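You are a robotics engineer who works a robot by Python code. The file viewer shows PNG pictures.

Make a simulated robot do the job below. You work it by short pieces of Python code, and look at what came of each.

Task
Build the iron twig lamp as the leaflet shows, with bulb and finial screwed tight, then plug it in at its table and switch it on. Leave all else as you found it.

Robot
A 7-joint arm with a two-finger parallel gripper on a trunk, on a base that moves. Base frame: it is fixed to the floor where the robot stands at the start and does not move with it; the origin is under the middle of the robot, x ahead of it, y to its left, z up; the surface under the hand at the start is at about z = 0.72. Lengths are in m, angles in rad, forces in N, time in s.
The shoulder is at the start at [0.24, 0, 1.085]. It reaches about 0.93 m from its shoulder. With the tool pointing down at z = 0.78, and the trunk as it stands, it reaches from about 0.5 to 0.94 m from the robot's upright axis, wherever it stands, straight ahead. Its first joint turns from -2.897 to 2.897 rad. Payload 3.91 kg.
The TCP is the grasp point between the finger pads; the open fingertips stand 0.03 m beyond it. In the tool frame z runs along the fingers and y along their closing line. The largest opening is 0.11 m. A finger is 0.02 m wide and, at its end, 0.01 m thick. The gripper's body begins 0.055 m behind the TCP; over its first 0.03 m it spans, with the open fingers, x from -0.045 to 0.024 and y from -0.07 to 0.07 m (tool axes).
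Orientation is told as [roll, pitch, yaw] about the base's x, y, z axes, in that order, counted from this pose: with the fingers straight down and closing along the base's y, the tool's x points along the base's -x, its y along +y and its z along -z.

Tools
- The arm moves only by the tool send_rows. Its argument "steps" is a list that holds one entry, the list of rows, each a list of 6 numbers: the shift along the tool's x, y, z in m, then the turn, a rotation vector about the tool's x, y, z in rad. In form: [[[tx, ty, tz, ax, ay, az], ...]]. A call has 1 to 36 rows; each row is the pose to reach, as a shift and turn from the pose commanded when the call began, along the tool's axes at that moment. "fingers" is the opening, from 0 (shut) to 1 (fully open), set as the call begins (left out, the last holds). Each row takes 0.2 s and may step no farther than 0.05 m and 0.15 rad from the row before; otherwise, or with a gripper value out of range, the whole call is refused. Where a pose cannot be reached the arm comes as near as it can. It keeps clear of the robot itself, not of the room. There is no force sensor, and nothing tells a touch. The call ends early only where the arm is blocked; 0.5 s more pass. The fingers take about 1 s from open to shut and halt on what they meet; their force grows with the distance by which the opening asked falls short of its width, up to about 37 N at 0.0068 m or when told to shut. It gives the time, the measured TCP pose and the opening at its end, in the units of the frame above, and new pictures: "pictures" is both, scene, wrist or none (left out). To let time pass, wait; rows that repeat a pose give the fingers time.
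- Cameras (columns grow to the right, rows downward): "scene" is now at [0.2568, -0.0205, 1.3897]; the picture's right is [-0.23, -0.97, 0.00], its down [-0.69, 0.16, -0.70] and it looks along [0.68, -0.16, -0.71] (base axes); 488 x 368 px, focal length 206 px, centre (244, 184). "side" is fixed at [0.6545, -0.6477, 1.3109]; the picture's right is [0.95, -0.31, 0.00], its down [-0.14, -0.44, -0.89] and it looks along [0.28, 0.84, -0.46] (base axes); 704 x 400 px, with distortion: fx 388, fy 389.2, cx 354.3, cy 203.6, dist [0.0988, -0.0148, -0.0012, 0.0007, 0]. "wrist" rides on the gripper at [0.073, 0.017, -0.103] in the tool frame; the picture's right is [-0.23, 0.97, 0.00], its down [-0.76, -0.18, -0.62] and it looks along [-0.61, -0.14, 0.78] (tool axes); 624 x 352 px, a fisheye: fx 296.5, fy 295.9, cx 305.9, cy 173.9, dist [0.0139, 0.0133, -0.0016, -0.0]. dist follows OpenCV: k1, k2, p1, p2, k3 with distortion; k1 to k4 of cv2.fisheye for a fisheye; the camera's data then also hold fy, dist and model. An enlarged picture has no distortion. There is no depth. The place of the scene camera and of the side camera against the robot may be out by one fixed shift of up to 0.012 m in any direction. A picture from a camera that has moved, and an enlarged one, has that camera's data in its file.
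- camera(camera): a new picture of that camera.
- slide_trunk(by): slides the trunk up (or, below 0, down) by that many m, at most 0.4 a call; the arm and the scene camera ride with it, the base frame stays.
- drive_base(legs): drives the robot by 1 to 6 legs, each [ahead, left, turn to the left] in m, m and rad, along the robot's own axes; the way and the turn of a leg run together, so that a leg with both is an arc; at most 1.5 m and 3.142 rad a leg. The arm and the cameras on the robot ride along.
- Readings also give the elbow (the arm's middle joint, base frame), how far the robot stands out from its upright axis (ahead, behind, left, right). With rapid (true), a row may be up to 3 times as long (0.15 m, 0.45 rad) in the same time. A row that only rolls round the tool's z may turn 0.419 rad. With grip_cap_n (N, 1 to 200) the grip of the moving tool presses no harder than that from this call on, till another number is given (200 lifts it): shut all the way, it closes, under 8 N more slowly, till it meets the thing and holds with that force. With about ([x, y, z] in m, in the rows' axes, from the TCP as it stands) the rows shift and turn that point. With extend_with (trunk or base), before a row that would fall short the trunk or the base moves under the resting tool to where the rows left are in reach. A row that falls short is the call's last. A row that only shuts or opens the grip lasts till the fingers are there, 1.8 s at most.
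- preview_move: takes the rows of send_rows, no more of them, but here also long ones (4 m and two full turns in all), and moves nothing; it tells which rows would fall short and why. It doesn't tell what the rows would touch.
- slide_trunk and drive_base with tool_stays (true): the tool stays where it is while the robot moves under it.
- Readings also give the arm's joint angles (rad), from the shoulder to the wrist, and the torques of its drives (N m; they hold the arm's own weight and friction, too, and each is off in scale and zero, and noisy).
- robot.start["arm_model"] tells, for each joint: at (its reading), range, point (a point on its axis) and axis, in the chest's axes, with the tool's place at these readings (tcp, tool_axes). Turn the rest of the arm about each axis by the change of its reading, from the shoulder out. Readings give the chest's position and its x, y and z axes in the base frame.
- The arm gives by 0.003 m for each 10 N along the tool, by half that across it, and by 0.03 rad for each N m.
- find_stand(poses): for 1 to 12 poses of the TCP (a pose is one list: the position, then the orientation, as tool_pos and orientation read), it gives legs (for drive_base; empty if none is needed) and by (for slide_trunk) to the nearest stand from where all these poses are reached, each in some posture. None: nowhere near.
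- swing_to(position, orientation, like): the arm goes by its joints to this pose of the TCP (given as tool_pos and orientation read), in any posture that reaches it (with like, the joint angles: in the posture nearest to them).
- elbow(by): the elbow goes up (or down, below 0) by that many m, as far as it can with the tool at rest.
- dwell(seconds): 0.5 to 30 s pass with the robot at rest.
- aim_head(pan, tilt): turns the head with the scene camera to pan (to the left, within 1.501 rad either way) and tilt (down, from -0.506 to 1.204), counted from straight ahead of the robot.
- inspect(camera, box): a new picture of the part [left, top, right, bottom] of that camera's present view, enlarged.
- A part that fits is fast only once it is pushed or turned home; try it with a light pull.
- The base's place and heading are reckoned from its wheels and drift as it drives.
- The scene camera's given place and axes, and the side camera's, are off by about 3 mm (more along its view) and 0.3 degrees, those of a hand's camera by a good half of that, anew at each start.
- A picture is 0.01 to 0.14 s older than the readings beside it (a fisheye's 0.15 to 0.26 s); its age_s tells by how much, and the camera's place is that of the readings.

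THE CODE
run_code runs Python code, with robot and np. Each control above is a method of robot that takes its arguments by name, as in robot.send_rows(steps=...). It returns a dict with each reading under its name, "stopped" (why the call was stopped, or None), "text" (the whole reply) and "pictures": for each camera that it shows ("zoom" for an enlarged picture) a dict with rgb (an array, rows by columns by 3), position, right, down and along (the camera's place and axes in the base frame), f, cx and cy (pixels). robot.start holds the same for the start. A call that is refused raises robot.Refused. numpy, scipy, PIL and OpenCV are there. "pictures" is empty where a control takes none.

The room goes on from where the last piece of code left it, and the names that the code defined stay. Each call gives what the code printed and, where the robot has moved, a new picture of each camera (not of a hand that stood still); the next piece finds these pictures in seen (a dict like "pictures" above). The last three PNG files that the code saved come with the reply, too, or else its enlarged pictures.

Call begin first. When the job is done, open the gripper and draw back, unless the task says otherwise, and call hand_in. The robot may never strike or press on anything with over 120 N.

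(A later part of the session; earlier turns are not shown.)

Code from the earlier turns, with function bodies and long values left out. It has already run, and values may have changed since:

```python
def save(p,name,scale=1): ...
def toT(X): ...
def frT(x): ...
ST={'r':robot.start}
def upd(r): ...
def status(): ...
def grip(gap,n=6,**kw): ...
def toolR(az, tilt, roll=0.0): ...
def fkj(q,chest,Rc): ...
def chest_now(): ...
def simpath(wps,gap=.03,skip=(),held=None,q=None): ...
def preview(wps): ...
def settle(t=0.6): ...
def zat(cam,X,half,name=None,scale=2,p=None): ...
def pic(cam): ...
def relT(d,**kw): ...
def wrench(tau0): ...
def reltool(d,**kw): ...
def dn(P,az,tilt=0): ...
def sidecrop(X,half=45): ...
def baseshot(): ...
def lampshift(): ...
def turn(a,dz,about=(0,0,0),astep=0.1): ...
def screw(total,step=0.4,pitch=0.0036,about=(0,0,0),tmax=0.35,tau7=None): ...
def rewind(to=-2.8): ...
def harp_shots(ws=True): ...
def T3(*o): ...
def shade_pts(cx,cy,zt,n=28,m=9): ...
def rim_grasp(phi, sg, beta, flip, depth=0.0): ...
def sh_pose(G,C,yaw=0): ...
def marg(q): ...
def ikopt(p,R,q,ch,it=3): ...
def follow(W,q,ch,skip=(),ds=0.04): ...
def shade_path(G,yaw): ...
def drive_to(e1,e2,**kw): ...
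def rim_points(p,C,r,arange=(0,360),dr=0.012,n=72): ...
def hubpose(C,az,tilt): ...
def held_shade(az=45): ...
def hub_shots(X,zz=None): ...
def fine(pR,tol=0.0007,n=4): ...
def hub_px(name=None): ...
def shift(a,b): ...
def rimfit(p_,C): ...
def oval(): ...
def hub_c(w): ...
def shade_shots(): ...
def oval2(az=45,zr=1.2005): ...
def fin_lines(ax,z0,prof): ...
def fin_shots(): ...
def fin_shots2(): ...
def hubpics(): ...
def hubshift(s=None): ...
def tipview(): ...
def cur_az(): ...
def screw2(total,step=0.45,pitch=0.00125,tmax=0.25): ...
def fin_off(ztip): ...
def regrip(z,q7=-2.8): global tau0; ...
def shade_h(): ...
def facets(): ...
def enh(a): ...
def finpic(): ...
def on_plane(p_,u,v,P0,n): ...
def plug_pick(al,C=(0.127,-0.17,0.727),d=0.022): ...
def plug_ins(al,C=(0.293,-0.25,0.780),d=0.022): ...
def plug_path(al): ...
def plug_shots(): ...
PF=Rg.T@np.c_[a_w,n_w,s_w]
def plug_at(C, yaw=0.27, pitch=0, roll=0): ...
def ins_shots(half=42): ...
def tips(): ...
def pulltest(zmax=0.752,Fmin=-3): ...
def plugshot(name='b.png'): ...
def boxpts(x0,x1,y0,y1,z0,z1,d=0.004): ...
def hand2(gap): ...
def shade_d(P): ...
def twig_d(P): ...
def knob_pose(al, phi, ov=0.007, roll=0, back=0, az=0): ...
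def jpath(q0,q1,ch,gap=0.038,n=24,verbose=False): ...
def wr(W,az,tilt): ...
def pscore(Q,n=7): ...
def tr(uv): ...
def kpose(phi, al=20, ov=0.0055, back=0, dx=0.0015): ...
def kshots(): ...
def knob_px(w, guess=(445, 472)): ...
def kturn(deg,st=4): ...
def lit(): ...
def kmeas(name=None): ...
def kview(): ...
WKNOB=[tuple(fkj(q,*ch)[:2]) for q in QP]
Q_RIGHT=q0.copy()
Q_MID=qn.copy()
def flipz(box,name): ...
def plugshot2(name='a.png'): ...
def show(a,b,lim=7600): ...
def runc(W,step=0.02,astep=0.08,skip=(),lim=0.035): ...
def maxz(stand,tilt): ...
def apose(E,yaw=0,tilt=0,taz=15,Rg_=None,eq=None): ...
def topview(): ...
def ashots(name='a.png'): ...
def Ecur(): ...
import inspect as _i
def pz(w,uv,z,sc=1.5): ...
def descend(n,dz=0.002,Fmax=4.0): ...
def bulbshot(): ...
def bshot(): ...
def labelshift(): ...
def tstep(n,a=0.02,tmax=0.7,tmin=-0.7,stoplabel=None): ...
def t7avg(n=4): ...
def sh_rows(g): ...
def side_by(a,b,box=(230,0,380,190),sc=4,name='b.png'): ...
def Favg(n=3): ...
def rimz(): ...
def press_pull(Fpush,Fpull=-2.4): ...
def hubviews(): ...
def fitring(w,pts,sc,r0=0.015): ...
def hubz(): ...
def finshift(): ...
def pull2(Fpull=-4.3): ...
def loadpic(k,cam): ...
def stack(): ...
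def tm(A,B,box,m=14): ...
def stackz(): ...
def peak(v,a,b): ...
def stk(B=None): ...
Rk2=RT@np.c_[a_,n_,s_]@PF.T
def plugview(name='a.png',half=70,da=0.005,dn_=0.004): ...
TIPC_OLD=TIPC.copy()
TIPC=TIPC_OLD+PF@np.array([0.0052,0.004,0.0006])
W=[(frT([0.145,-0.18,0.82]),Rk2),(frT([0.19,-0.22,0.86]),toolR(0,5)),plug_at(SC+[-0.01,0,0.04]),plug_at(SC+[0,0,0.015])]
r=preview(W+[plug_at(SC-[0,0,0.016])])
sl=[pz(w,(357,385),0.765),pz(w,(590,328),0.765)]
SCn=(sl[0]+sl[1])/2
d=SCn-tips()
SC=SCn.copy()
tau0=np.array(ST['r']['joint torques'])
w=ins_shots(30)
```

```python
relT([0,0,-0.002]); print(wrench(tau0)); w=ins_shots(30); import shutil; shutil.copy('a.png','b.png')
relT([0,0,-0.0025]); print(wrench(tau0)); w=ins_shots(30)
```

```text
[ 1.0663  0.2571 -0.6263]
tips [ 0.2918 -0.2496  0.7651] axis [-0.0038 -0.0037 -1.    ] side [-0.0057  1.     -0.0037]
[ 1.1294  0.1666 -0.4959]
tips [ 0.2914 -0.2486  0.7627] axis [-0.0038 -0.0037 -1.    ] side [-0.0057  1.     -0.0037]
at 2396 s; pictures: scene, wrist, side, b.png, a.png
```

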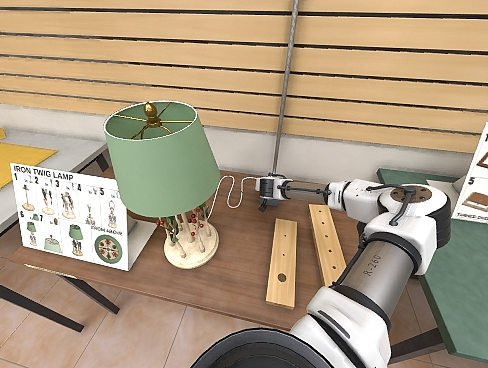

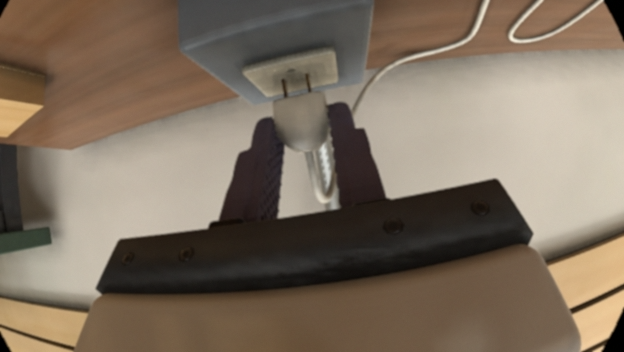

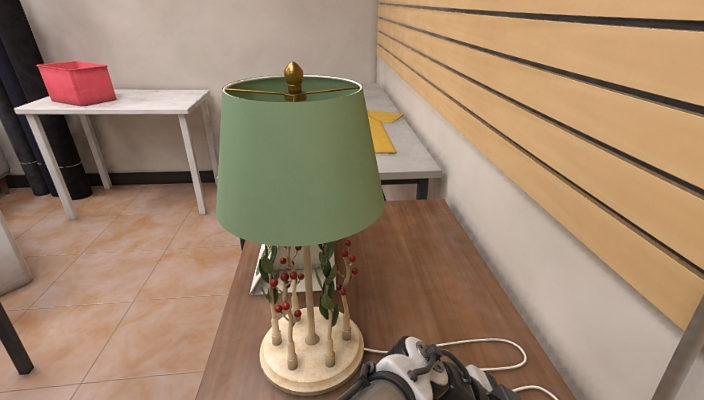

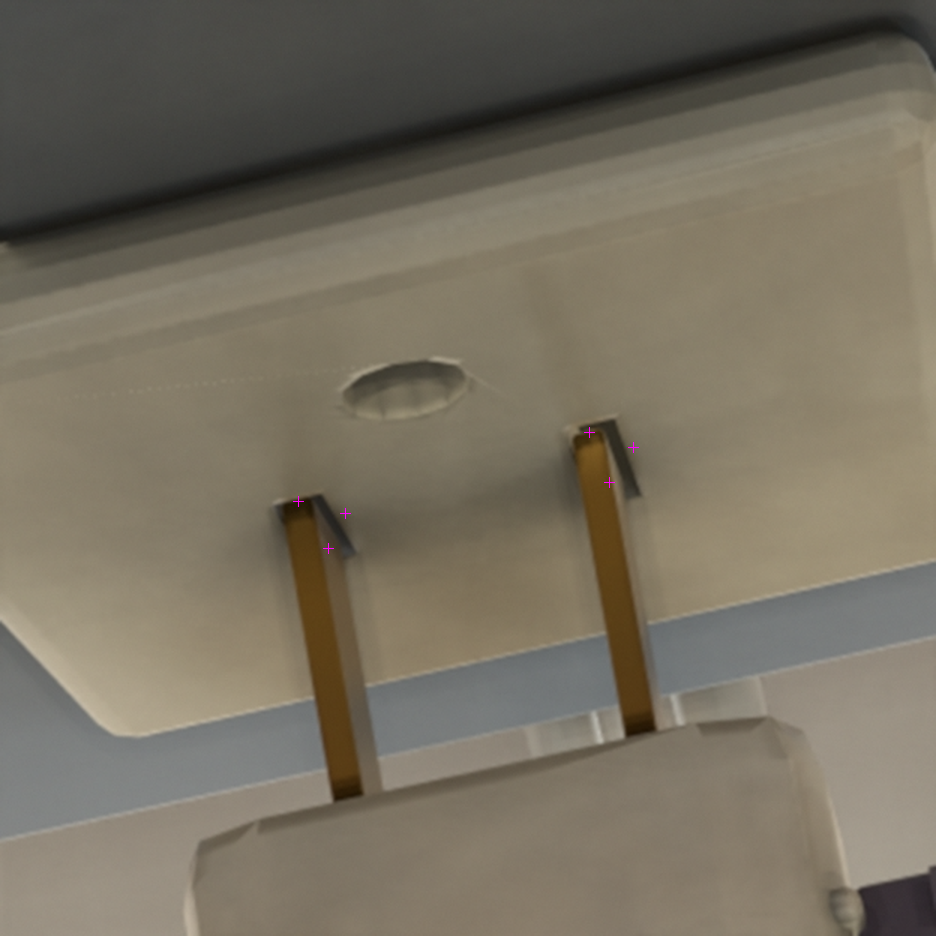

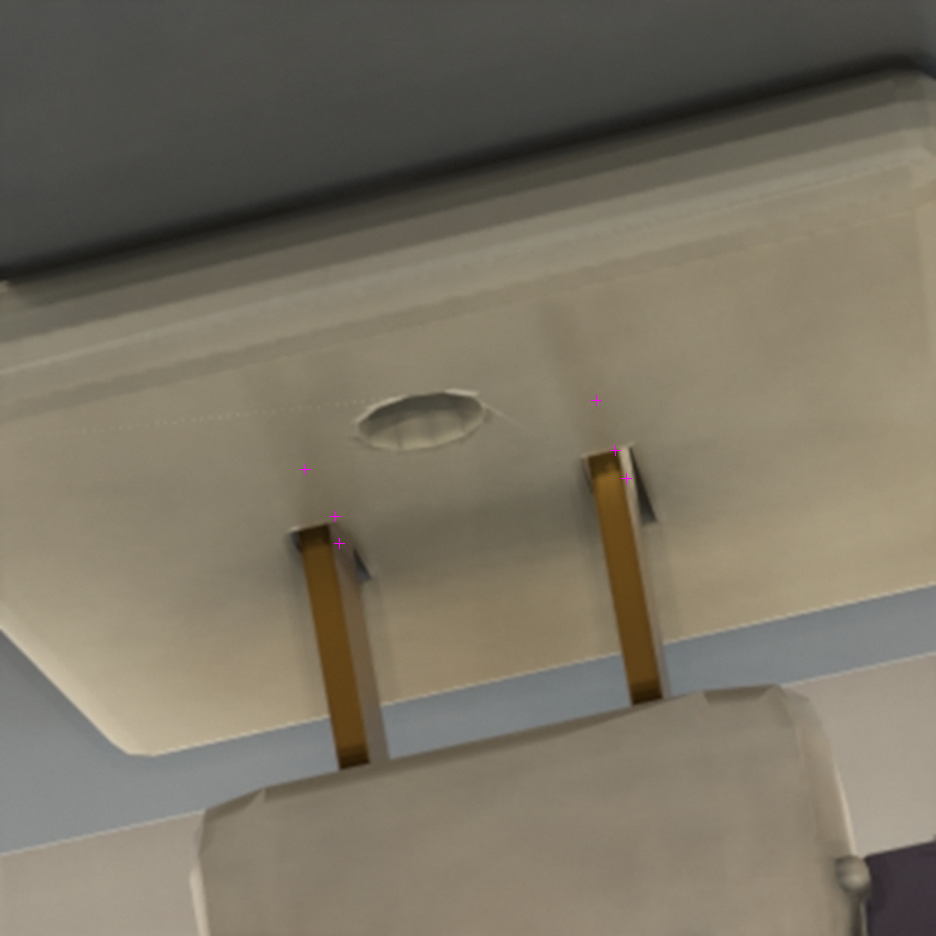

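```python
for i in range(16):
    relT([0,0.00003,-0.002]); F=wrench(tau0); print(tips(),np.round(F,1),ST['r']['stopped'])
    if F[2]>19 or tips()[2]<0.745: break
w=ins_shots(36)
```

```text
[ 0.292  -0.2501  0.7604] [-0.5 -0.6 -0.1] None
[ 0.2909 -0.2495  0.7587] [-0.4 -0.3  0.6] None
[ 0.291  -0.2487  0.7576] [ 0.3 -0.1 -0.1] None
[ 0.2909 -0.2497  0.7543] [ 0.5 -0.8 -0.2] None
[ 0.2921 -0.2488  0.7529] [ 1.3 -0.1 -1. ] None
[ 0.2918 -0.2492  0.7504] [2.5 0.2 1.8] None
[ 0.2902 -0.2497  0.751 ] [-0.8 -1.1  6.4] None
[ 0.2903 -0.2496  0.7509] [-0.2 -1.   9.2] None
[ 0.2903 -0.2496  0.7509] [-0.5  0.4 12.8] None
[ 0.2904 -0.2497  0.7509] [-1.6  0.2 16.6] None
[ 0.2906 -0.2496  0.7509] [-2.1  0.3 19.9] None
tips [ 0.2906 -0.2496  0.7509] axis [ 0.0112 -0.001  -0.9999] side [-0.0067  1.     -0.0011]
at 2409 s; pictures: scene, wrist, side, a.png
```

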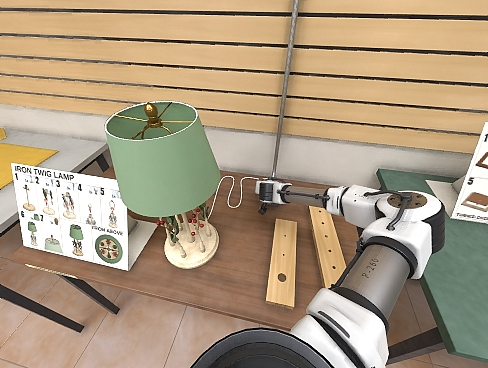

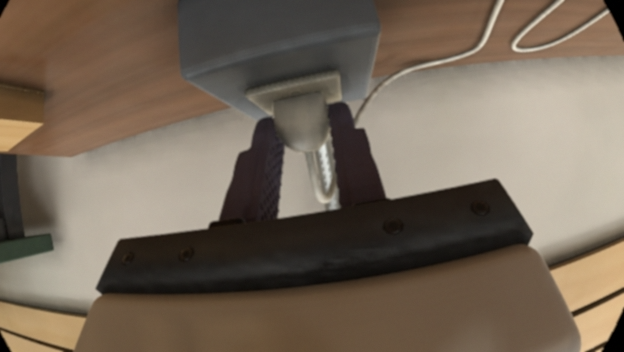

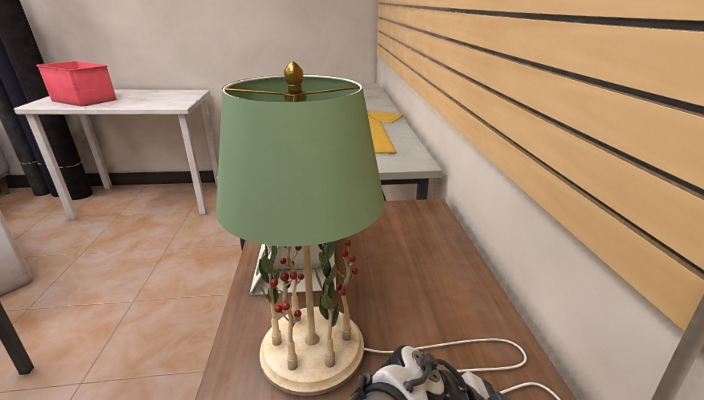

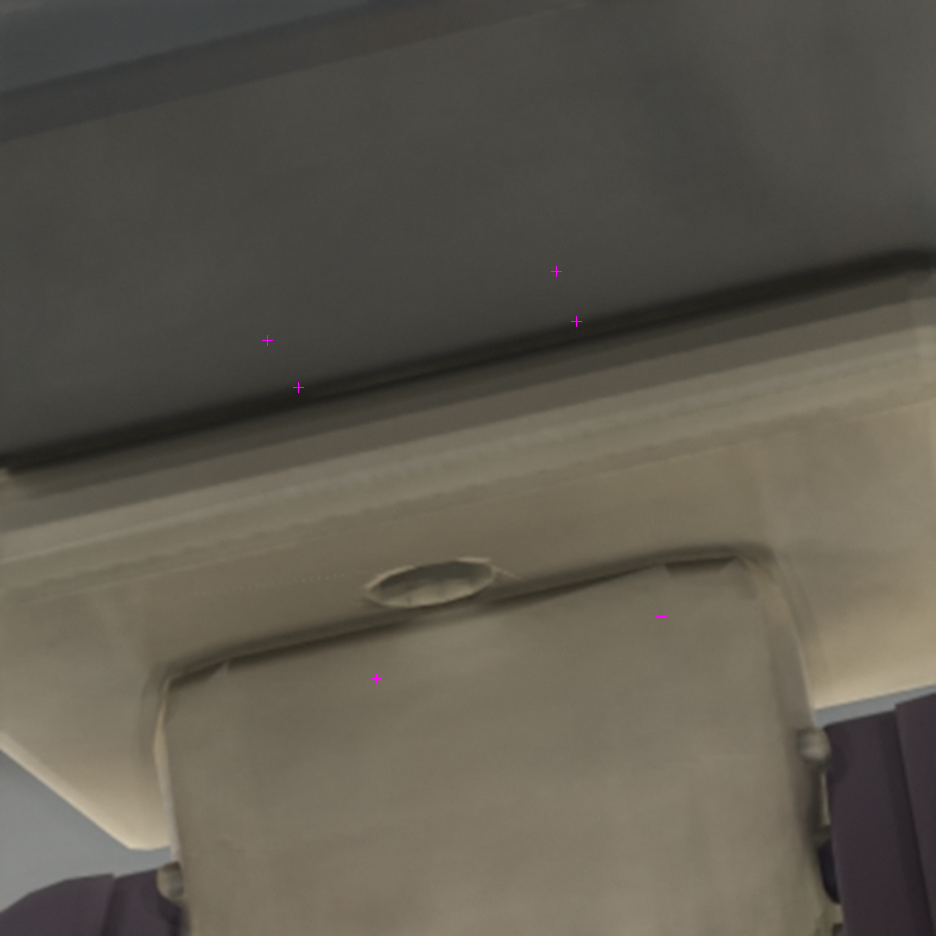

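```python
z0=tips()[2]
for i in range(20):
    Fz=wrench(tau0)[2]
    relT([0,0,0.003 if Fz>9 else 0.0015 if Fz>2.5 else 0.0007]); F=Favg(2); print(tips(),np.round(F,1))
    if F[2]<-3 or tips()[2]>z0+0.003: break
w=ins_shots(36)
```

```text
[ 0.2906 -0.2496  0.751 ] [-1.8  0.4 14.2]
[ 0.2904 -0.2497  0.7509] [-2.  -0.1 10.6]
[ 0.2904 -0.2496  0.7509] [-1.4 -1.3  3.5]
[ 0.2905 -0.2496  0.7509] [-2.3 -1.3  2.4]
[ 0.2904 -0.2497  0.7509] [-1.6 -1.2  0.2]
[ 0.2902 -0.2497  0.7508] [-4.3 -0.7 -1. ]
[ 0.2901 -0.2496  0.7508] [-4.5 -0.2 -0.7]
[ 0.2901 -0.2496  0.7508] [-2.9  0.8 -3.5]
tips [ 0.2901 -0.2496  0.7508] axis [-0.0048  0.0001 -1.    ] side [-0.0043  1.      0.0002]
at 2421 s; pictures: scene, wrist, side, a.png
```

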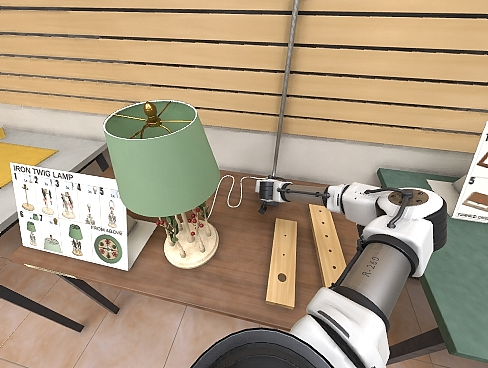

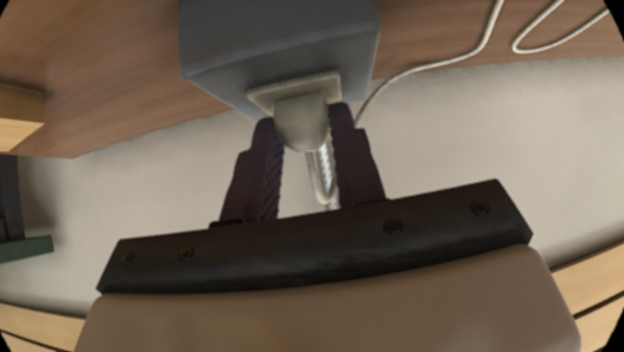

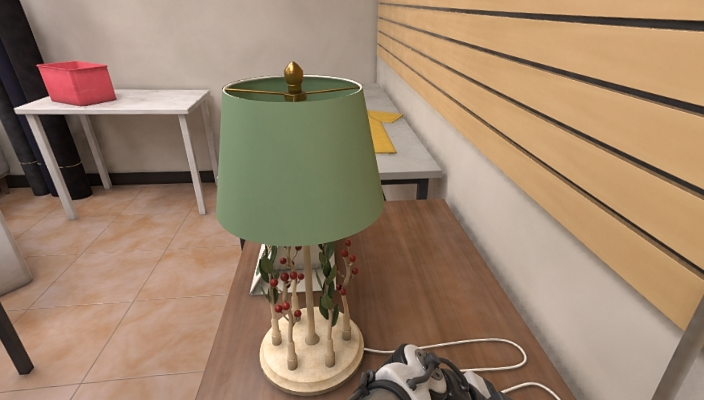

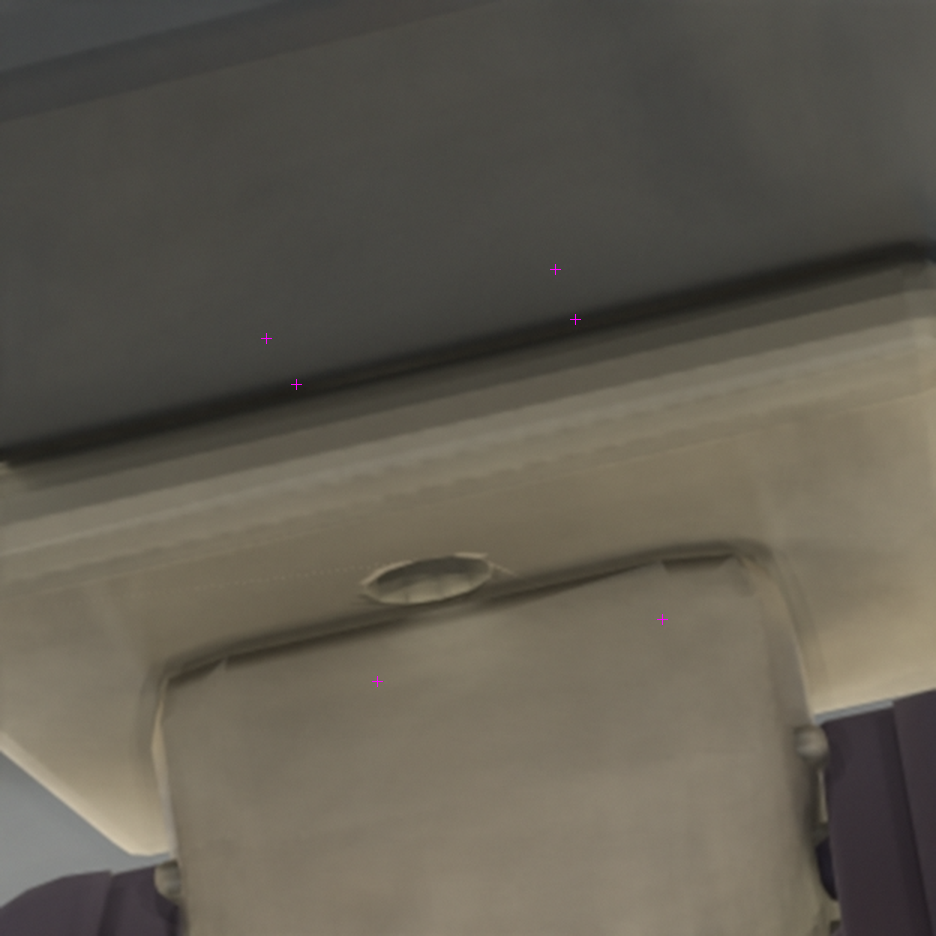

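```python
for i in range(5):
    relT([0.0002,0,-0.0012]); F=wrench(tau0); print(np.round(F,1))
    if F[2]>2: break
def plugz(name,half=45):
    w=zat('wrist',frT([0.2905,-0.2496,0.776]),half); save(w,name,1.5); return w
pz0=plugz('c.png')
r=grip(0.038,6); settle(); print(ST['r']['finger_gap'],tips())
pz1=plugz('b.png')
reltool([0,0,-0.03]); reltool([0,0,-0.05]); status()
pz2=plugz('a.png',60); print(shade_h(),stk(),lampshift())
```

```text
[-5.3 -1.4 -1.5]
[-3.7 -1.2  0. ]
[-4.4 -1.5  3.3]
0.0377 [ 0.2924 -0.2477  0.7486]
t 2429.7 T [ 0.2104 -0.2501  0.8493] z_tool(T) [ 0.7643  0.002  -0.6448] x_tool(T) [-0.6448 -0.0042 -0.7643] gap 0.0377 
 q [0.836, 1.77, -2.014, 2.005, 0.548, -0.946, 1.709] tau [-0.15, 15.03, 7.92, -1.12, -0.73, -0.05, 0.01] elbowT [-0.1088 -0.5227  1.1494] chest z 1.0921
237 [ 21.4 154.5 247.  199. ] [(0, 0), (-6, -12), (-29, -20)]
at 2430 s; pictures: scene, wrist, side, c.png, b.png, a.png
```

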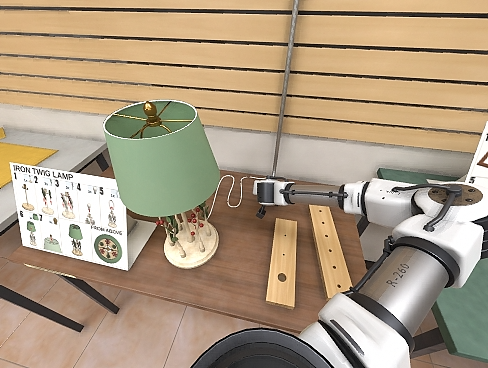

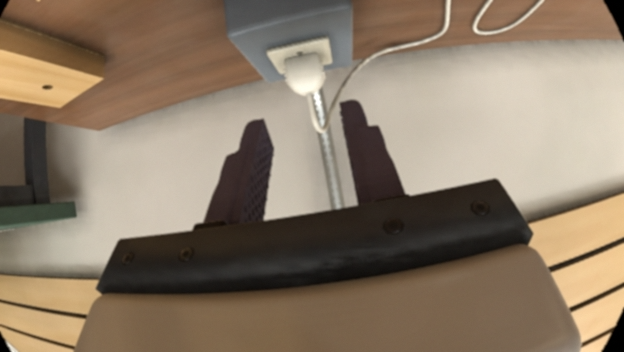

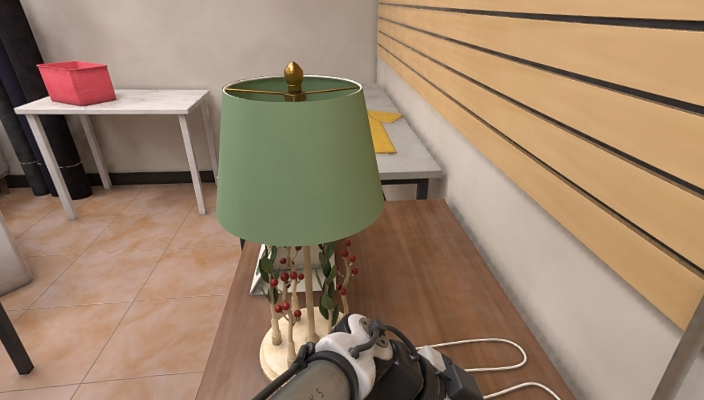

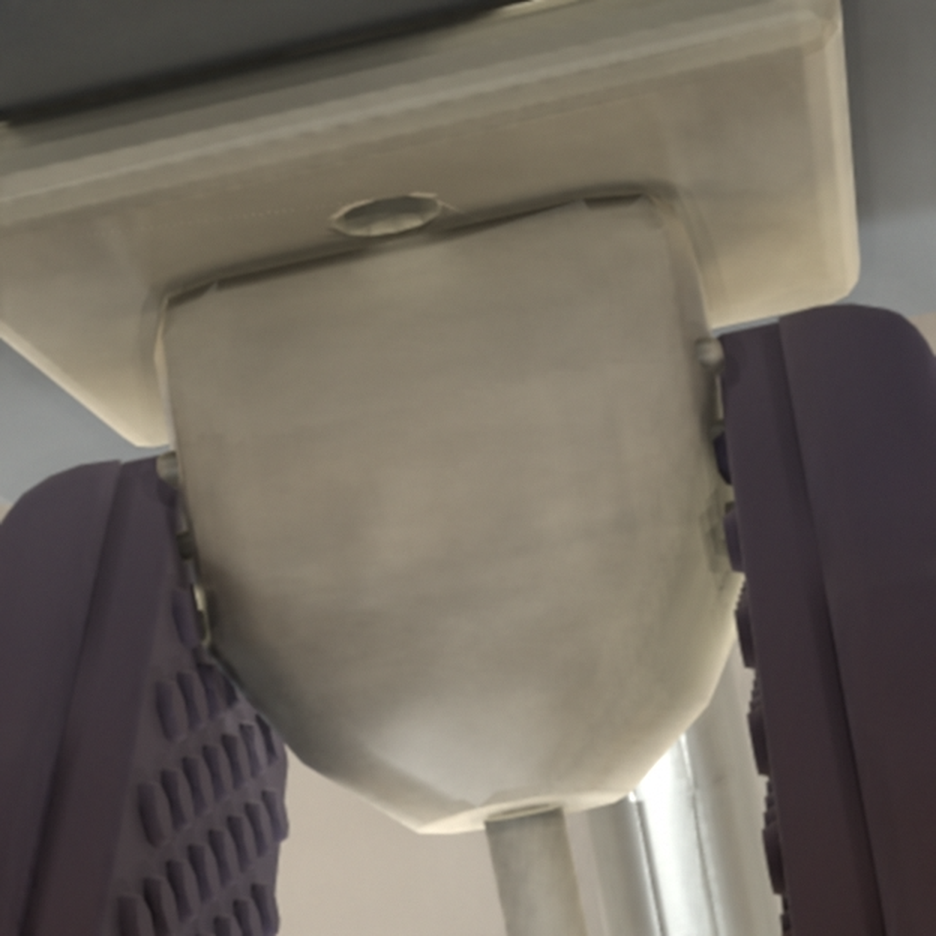

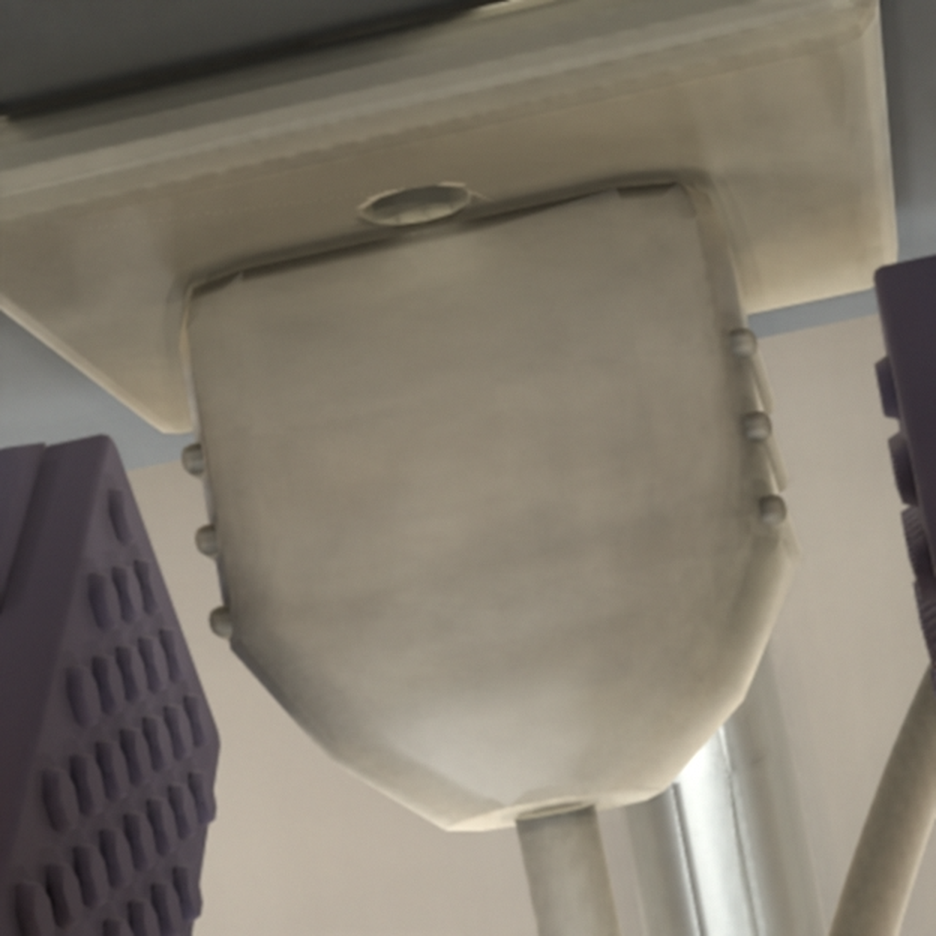

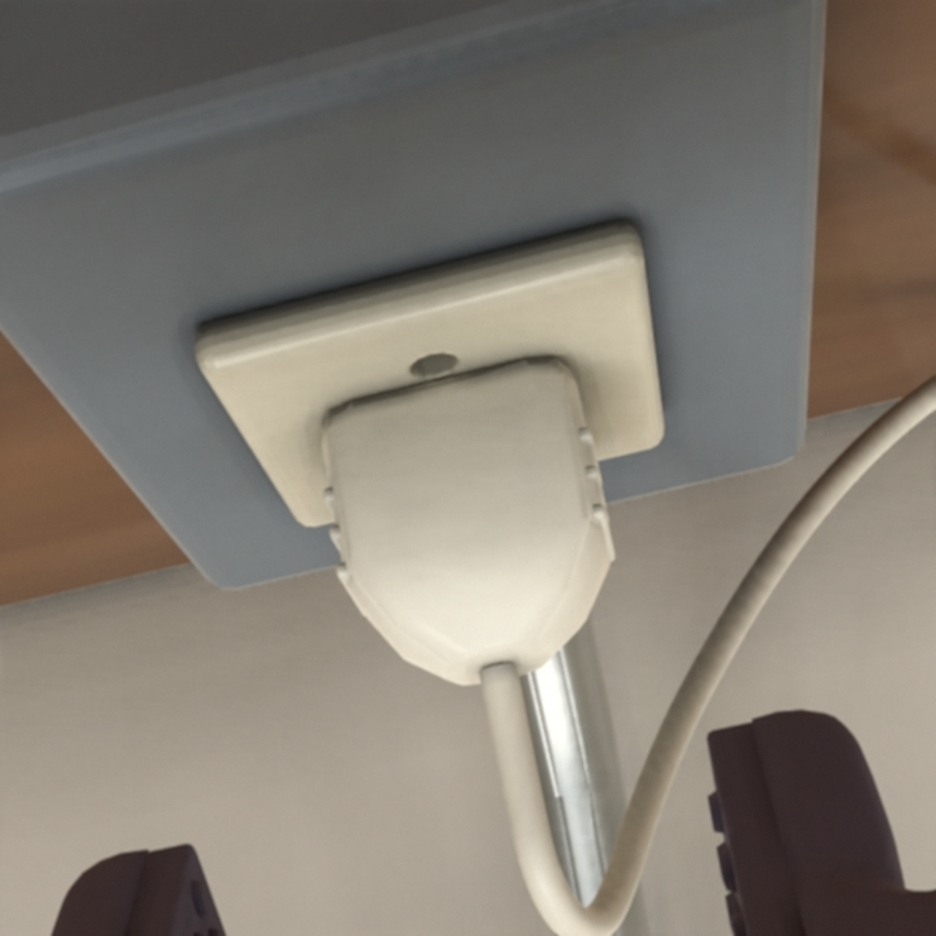

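```python
show(212,228)
```

```text
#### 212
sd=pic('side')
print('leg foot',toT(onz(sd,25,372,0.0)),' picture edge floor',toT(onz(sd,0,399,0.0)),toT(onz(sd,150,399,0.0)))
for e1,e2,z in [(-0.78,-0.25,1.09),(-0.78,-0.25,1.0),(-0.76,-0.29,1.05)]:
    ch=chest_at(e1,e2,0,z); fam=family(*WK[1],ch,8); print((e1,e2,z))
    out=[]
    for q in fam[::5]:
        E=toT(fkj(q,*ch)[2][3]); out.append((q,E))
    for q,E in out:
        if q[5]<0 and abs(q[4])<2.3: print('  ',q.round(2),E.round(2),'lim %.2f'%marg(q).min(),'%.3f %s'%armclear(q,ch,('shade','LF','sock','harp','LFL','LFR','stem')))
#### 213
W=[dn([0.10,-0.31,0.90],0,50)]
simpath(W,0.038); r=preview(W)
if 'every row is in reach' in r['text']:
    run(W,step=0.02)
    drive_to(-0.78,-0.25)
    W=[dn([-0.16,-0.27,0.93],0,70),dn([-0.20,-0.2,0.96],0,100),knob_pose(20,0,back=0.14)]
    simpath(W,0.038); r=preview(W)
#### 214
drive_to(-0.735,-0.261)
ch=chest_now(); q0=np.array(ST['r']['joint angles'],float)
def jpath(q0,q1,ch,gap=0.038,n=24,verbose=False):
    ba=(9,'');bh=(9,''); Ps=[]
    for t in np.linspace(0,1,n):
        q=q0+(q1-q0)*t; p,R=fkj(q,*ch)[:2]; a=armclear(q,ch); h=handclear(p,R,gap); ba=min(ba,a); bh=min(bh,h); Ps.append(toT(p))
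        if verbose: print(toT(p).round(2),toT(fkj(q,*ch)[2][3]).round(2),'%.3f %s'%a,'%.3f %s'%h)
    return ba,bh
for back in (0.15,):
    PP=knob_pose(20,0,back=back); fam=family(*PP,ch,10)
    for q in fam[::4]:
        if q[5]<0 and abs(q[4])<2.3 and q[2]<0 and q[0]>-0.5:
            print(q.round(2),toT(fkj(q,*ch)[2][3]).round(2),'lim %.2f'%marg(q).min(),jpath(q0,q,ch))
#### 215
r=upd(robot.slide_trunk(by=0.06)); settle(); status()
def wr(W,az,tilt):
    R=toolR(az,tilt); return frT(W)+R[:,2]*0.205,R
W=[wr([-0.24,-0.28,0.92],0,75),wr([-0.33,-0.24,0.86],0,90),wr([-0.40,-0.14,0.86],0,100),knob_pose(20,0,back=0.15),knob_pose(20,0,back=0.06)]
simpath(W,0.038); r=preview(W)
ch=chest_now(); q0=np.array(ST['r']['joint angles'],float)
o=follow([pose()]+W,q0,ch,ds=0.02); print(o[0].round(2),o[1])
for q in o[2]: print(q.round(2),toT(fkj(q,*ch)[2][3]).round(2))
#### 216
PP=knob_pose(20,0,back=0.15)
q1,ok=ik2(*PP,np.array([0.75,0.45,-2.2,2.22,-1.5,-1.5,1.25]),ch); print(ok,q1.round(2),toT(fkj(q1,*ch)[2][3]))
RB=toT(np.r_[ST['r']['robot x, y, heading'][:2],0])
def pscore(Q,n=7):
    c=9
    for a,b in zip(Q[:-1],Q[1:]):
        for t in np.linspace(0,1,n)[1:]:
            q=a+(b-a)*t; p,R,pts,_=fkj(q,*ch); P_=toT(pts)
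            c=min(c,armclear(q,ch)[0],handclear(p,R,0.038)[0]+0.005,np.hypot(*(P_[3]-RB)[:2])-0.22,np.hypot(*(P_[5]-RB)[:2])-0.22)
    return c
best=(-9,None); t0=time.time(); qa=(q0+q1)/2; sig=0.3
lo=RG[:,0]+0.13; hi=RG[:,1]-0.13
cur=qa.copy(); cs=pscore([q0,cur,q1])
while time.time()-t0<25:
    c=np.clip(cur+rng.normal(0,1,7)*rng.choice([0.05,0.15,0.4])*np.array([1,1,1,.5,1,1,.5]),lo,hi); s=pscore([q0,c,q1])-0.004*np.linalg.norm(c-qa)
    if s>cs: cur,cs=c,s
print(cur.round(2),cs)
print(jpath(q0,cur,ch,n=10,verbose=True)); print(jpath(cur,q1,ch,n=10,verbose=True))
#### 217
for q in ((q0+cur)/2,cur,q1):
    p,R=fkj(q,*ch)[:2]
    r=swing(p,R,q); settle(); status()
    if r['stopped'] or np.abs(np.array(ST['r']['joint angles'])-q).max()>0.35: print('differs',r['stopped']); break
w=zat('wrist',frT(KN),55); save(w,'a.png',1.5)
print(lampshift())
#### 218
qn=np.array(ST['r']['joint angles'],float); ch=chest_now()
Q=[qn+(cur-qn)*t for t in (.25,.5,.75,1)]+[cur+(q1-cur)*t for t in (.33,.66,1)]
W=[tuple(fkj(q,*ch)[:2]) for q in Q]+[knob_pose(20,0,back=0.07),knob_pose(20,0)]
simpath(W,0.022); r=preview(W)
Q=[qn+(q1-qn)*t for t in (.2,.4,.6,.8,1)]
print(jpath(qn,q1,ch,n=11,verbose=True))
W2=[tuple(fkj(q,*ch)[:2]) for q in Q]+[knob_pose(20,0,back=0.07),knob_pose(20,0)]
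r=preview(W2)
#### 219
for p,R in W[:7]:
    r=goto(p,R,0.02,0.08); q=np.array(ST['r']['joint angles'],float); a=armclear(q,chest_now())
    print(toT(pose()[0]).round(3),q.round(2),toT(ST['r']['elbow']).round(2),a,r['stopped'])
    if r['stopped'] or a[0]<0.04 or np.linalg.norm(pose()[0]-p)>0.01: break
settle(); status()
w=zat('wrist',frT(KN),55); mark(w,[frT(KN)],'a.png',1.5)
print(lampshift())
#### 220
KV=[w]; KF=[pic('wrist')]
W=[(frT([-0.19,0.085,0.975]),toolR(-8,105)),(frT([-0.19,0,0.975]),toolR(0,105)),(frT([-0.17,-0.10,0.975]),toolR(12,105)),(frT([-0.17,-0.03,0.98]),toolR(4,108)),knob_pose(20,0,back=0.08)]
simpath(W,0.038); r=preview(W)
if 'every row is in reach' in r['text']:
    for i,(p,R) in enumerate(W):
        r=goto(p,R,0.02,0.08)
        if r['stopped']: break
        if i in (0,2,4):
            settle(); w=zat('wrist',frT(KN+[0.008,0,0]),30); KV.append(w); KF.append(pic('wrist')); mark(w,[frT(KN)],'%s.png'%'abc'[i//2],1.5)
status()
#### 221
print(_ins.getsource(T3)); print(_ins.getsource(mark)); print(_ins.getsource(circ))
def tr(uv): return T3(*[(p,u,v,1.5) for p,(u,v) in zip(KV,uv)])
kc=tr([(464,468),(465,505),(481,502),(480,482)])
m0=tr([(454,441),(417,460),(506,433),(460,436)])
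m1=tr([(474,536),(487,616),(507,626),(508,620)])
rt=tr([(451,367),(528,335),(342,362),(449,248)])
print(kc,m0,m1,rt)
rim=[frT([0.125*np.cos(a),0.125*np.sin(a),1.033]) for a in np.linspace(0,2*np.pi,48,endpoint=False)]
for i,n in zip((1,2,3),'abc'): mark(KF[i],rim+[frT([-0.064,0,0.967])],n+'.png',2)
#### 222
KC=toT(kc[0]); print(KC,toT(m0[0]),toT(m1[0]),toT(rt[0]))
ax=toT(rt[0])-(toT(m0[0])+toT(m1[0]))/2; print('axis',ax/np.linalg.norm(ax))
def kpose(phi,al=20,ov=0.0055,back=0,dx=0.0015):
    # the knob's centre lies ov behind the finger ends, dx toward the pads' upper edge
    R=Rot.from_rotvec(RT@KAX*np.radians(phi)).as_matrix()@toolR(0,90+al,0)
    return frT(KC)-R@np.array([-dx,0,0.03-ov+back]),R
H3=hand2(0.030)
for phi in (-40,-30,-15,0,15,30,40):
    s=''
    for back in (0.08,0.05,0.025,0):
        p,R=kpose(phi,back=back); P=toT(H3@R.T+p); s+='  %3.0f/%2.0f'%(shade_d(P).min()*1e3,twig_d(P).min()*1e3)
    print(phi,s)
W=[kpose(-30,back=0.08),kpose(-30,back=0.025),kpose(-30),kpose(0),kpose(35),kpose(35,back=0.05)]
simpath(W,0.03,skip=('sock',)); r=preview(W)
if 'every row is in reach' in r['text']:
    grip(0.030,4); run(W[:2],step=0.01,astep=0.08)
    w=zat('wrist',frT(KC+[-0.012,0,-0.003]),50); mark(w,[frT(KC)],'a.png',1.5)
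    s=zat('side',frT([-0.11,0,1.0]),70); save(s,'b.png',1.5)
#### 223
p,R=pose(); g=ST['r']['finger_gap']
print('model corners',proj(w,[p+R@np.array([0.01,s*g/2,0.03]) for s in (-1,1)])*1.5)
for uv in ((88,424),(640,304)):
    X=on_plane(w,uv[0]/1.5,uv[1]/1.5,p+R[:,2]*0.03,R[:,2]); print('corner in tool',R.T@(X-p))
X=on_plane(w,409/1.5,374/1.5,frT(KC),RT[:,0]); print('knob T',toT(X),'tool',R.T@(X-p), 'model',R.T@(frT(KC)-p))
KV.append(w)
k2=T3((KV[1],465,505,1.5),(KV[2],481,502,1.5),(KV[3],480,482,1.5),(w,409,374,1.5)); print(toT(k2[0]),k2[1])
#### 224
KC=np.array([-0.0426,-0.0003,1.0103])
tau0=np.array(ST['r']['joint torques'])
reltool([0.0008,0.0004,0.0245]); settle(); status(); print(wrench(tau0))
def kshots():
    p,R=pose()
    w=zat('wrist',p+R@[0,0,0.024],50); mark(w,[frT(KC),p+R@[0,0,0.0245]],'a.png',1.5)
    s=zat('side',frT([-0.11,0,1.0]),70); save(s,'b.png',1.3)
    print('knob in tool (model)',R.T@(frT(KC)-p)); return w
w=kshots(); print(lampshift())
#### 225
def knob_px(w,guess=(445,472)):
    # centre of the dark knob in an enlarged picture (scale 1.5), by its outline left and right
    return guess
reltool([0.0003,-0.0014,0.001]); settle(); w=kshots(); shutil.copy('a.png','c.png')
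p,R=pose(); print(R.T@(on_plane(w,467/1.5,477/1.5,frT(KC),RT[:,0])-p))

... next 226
at 2430 s; pictures: none, as the robot has not moved
```

```python
show(228,239); 
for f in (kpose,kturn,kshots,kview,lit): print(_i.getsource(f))
```

```text
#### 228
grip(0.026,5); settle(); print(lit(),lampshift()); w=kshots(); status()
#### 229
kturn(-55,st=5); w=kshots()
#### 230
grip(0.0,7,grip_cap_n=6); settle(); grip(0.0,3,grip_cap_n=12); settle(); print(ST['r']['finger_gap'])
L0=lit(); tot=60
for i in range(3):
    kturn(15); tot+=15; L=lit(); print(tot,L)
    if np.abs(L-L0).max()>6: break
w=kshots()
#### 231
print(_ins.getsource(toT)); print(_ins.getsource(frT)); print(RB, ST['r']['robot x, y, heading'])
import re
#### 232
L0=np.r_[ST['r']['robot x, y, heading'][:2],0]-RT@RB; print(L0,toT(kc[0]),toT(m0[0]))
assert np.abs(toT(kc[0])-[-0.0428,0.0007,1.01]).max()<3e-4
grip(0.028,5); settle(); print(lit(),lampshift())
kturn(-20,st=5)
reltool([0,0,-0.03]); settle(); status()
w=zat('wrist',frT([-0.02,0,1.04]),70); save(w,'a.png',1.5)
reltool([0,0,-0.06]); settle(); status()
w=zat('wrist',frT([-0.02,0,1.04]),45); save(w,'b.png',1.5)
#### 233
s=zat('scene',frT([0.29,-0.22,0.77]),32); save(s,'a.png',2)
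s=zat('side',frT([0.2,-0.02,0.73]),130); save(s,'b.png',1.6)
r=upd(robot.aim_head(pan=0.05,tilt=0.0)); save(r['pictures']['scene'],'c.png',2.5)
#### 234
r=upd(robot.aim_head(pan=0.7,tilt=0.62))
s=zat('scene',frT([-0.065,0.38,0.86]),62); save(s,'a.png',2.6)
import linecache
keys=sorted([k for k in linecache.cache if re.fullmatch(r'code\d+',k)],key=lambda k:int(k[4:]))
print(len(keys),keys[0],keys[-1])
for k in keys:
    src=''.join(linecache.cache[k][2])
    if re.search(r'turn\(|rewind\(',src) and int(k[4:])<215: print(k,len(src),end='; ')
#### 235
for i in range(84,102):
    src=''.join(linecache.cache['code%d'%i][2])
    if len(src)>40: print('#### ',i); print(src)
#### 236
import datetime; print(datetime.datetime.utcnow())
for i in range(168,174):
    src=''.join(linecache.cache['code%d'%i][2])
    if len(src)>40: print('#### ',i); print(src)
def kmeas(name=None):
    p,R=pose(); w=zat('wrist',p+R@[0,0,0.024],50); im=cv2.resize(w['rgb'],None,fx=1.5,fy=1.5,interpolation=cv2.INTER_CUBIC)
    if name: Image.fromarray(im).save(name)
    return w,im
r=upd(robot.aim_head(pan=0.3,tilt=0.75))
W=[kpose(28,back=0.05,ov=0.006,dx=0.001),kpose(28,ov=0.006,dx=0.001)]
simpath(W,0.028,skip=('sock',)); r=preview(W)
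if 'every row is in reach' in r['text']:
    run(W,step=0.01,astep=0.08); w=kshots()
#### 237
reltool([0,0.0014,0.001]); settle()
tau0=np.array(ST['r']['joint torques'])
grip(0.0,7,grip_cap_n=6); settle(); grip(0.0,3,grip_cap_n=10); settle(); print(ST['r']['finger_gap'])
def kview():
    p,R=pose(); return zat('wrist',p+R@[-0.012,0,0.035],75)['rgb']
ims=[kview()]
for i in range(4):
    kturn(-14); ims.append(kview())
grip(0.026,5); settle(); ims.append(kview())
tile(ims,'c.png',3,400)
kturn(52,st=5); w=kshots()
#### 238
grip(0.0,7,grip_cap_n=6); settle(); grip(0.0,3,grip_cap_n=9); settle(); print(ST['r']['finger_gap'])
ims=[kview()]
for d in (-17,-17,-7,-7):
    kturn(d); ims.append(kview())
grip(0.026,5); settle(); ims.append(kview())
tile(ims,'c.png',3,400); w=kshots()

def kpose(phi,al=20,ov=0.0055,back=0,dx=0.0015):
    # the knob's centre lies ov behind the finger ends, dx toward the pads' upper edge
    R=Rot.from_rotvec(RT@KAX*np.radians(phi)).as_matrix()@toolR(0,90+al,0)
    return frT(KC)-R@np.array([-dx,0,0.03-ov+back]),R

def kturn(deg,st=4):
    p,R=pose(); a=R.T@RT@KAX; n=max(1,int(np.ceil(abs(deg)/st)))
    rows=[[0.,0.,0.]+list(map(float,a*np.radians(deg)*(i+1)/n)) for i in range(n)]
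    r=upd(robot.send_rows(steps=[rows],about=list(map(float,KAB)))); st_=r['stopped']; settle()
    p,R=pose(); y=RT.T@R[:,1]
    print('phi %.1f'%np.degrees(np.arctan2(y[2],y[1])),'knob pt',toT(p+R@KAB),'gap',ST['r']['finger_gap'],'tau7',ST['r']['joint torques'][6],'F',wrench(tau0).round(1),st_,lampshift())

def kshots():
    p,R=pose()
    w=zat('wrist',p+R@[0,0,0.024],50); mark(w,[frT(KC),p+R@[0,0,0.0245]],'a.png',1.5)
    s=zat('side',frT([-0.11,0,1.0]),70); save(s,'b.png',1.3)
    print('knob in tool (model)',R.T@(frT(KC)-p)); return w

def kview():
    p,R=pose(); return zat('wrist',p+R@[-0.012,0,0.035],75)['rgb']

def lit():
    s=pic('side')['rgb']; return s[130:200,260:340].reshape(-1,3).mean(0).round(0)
at 2430 s; pictures: none, as the robot has not moved
```

```python
W=[dn([0.10,-0.31,0.90],0,50)]
simpath(W,0.038); r=preview(W)
if 'every row is in reach' in r['text']:
    ok=runc(W,step=0.02)
    if ok:
        drive_to(-0.728,-0.262)
        print(ST['r']['text'][-700:])
print(Q_RIGHT.round(2),Q_MID.round(2))
```

```text
wp [ 0.1  -0.31  0.9 ] True arm 0.077 shade hand 0.080 outlet lim 0.16 j4 [ 1.18  1.93 -1.94  2.4   0.52 -0.96  1.76] elb [-0.21 -0.59  1.21]
every row is in reach
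t 2432.2 T [ 0.1008 -0.3085  0.8971] z_tool(T) [ 0.7649 -0.0086 -0.6441] x_tool(T) [-0.6441  0.0022 -0.765 ] gap 0.0377 
 q [1.182, 1.894, -1.92, 2.396, 0.532, -0.99, 1.723] tau [0.0, 12.05, 6.69, -0.63, -0.73, -0.09, -0.02] elbowT [-0.2095 -0.5908  1.1939] chest z 1.0903
(np.float64(0.12096056022155743), 'shade')
None robot at [-0.7329 -0.2676  0.    ] 0.007565006385355982
t 2434.3 T [-0.0134 -0.2872  0.8983] z_tool(T) [ 0.7694 -0.0054 -0.6387] x_tool(T) [-0.6387  0.0028 -0.7695] gap 0.0377 
 q [1.183, 1.89, -1.92, 2.396, 0.525, -0.99, 1.726] tau [-0.05, 12.52, 7.15, -0.51, -0.72, -0.11, 0.01] elbowT [-0.3272 -0.5681  1.1912] chest z 1.0915
time: 2434.3
tool_pos: [0.6638, -0.3835, 0.8983]
orientation: [-0.002, -0.878, -0.243]
finger_gap: 0.0377
joint angles: [1.183, 1.89, -1.92, 2.396, 0.525, -0.99, 1.726]
joint torques: [-0.05, 12.52, 7.15, -0.51, -0.72, -0.11, 0.01]
elbow: [0.2926, -0.5823, 1.1912]
trunk travel left (down, up): [-0.606, 0.076]
robot x, y, heading: [-0.0306, -0.1944, -0.231]
stands out: [0.748, 0.34, 0.34, 0.383]
chest position: [0.1074, -0.2246, 1.0915]
chest axes: [[0.9741, -0.2261, 0.0], [0.2261, 0.9741, 0.0], [0.0, 0.0, 1.0]]
head pan, tilt: [0.201, 0.752]
[ 1.2   1.89 -1.89  2.4   0.56 -0.99  1.7 ] [ 1.3   1.16 -2.16  2.41 -0.4  -1.43  1.64]
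at 2434 s; pictures: scene, wrist, side
```

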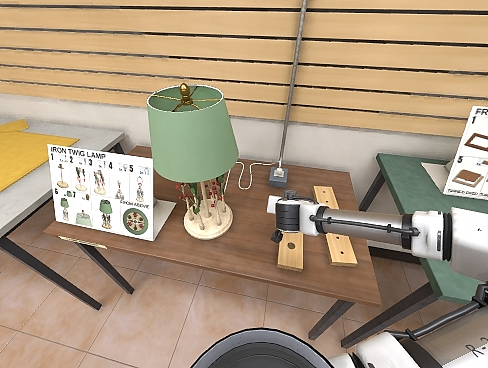

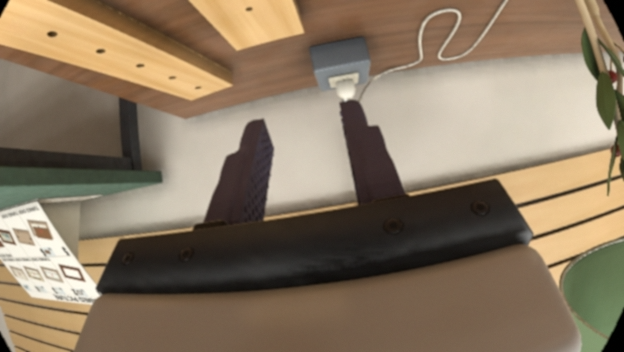

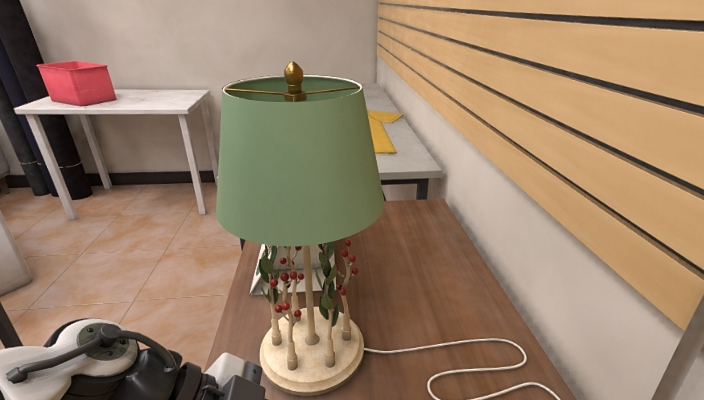

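```python
r=upd(robot.slide_trunk(by=0.055)); settle(); status()
ch=chest_now(); q0=np.array(ST['r']['joint angles'],float)
print(jpath(q0,Q_MID,ch,n=10,verbose=True))
DARK=dict(side=pic('side'),scene=pic('scene')); print(lit(),shade_h(),stk(),lampshift())
pm,Rm=fkj(Q_MID,*ch)[:2]; print(toT(pm),toT(WKNOB[0][0]))
simpath(WKNOB+[kpose(-30,back=0.08)],0.03,q=Q_MID.copy())
```

```text
t 2436.1 T [-0.0121 -0.2862  0.9535] z_tool(T) [ 0.7694 -0.0054 -0.6387] x_tool(T) [-0.6387  0.0028 -0.7695] gap 0.0377 
 q [1.183, 1.892, -1.918, 2.398, 0.527, -0.988, 1.726] tau [-0.51, 12.36, 6.92, -0.77, -0.77, -0.09, -0.01] elbowT [-0.3271 -0.5697  1.2488] chest z 1.1447
[-0.01 -0.29  0.95] [-0.33 -0.57  1.25] 0.131 shade 0.102 shade
[-0.01 -0.29  0.94] [-0.33 -0.58  1.22] 0.136 shade 0.110 shade
[-0.01 -0.29  0.93] [-0.33 -0.58  1.19] 0.140 shade 0.116 shade
[-0.02 -0.29  0.92] [-0.34 -0.59  1.16] 0.144 shade 0.122 shade
[-0.02 -0.29  0.91] [-0.34 -0.59  1.13] 0.148 shade 0.126 shade
[-0.02 -0.29  0.9 ] [-0.35 -0.59  1.1 ] 0.151 shade 0.130 shade
[-0.03 -0.28  0.89] [-0.35 -0.59  1.07] 0.153 shade 0.123 table
[-0.03 -0.28  0.89] [-0.36 -0.58  1.04] 0.155 shade 0.112 table
[-0.04 -0.27  0.88] [-0.37 -0.57  1.01] 0.155 shade 0.103 table
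[-0.05 -0.26  0.88] [-0.37 -0.56  0.98] 0.151 table 0.096 table
((np.float64(0.13101520234425412), 'shade'), (np.float64(0.09610003572594839), 'table'))
[114. 126.  94.] 236 [ 21.5 154.5 247.  199. ] [(0, 0), (0, 0), (0, 0)]
[-0.0482 -0.2628  0.8829] [-0.0524 -0.2596  0.8846]
wp [-0.052 -0.26   0.885] True arm 0.153 table hand 0.098 table lim 0.14 j4 [ 1.3   1.16 -2.17  2.42 -0.41 -1.45  1.63] elb [-0.37 -0.56  0.98]
wp [-0.074 -0.24   0.888] True arm 0.145 table hand 0.090 table lim 0.14 j4 [ 1.25  1.04 -2.24  2.43 -0.62 -1.61  1.69] elb [-0.37 -0.54  0.94]
wp [-0.101 -0.221  0.901] True arm 0.143 shade hand 0.092 table lim 0.14 j4 [ 1.19  0.92 -2.27  2.43 -0.82 -1.8   1.71] elb [-0.36 -0.5   0.91]
wp [-0.132 -0.204  0.922] True arm 0.135 shade hand 0.102 shade lim 0.01 j6 [ 1.1   0.78 -2.25  2.43 -1.02 -2.    1.69] elb [-0.36 -0.46  0.87]
wp [-0.168 -0.191  0.947] True arm 0.132 shade hand 0.097 shade lim -0.17 j6 [ 0.97  0.63 -2.17  2.43 -1.25 -2.18  1.62] elb [-0.36 -0.41  0.84]
wp [-0.168 -0.13   0.949] True arm 0.131 shade hand 0.089 shade lim -0.15 j6 [ 0.82  0.66 -2.19  2.36 -1.31 -2.08  1.51] elb [-0.33 -0.39  0.85]
wp [-0.181 -0.066  0.951] True arm 0.137 shade hand 0.074 shade lim -0.05 j6 [ 0.67  0.69 -2.21  2.29 -1.37 -1.98  1.4 ] elb [-0.31 -0.37  0.85]
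wp [-0.208  0.     0.952] True arm 0.156 shade hand 0.075 LF lim 0.05 j6 [ 0.51  0.71 -2.22  2.22 -1.43 -1.87  1.29] elb [-0.29 -0.34  0.86]
wp [-0.14  -0.019  0.978] True arm 0.103 shade hand 0.029 shade lim 0.16 j6 [ 0.63  0.97 -2.18  2.34 -1.13 -1.69  0.93] elb [-0.24 -0.4   0.93]
at 2436 s; pictures: scene, wrist, side, 4804_zoom.png, 4805_zoom.png
```

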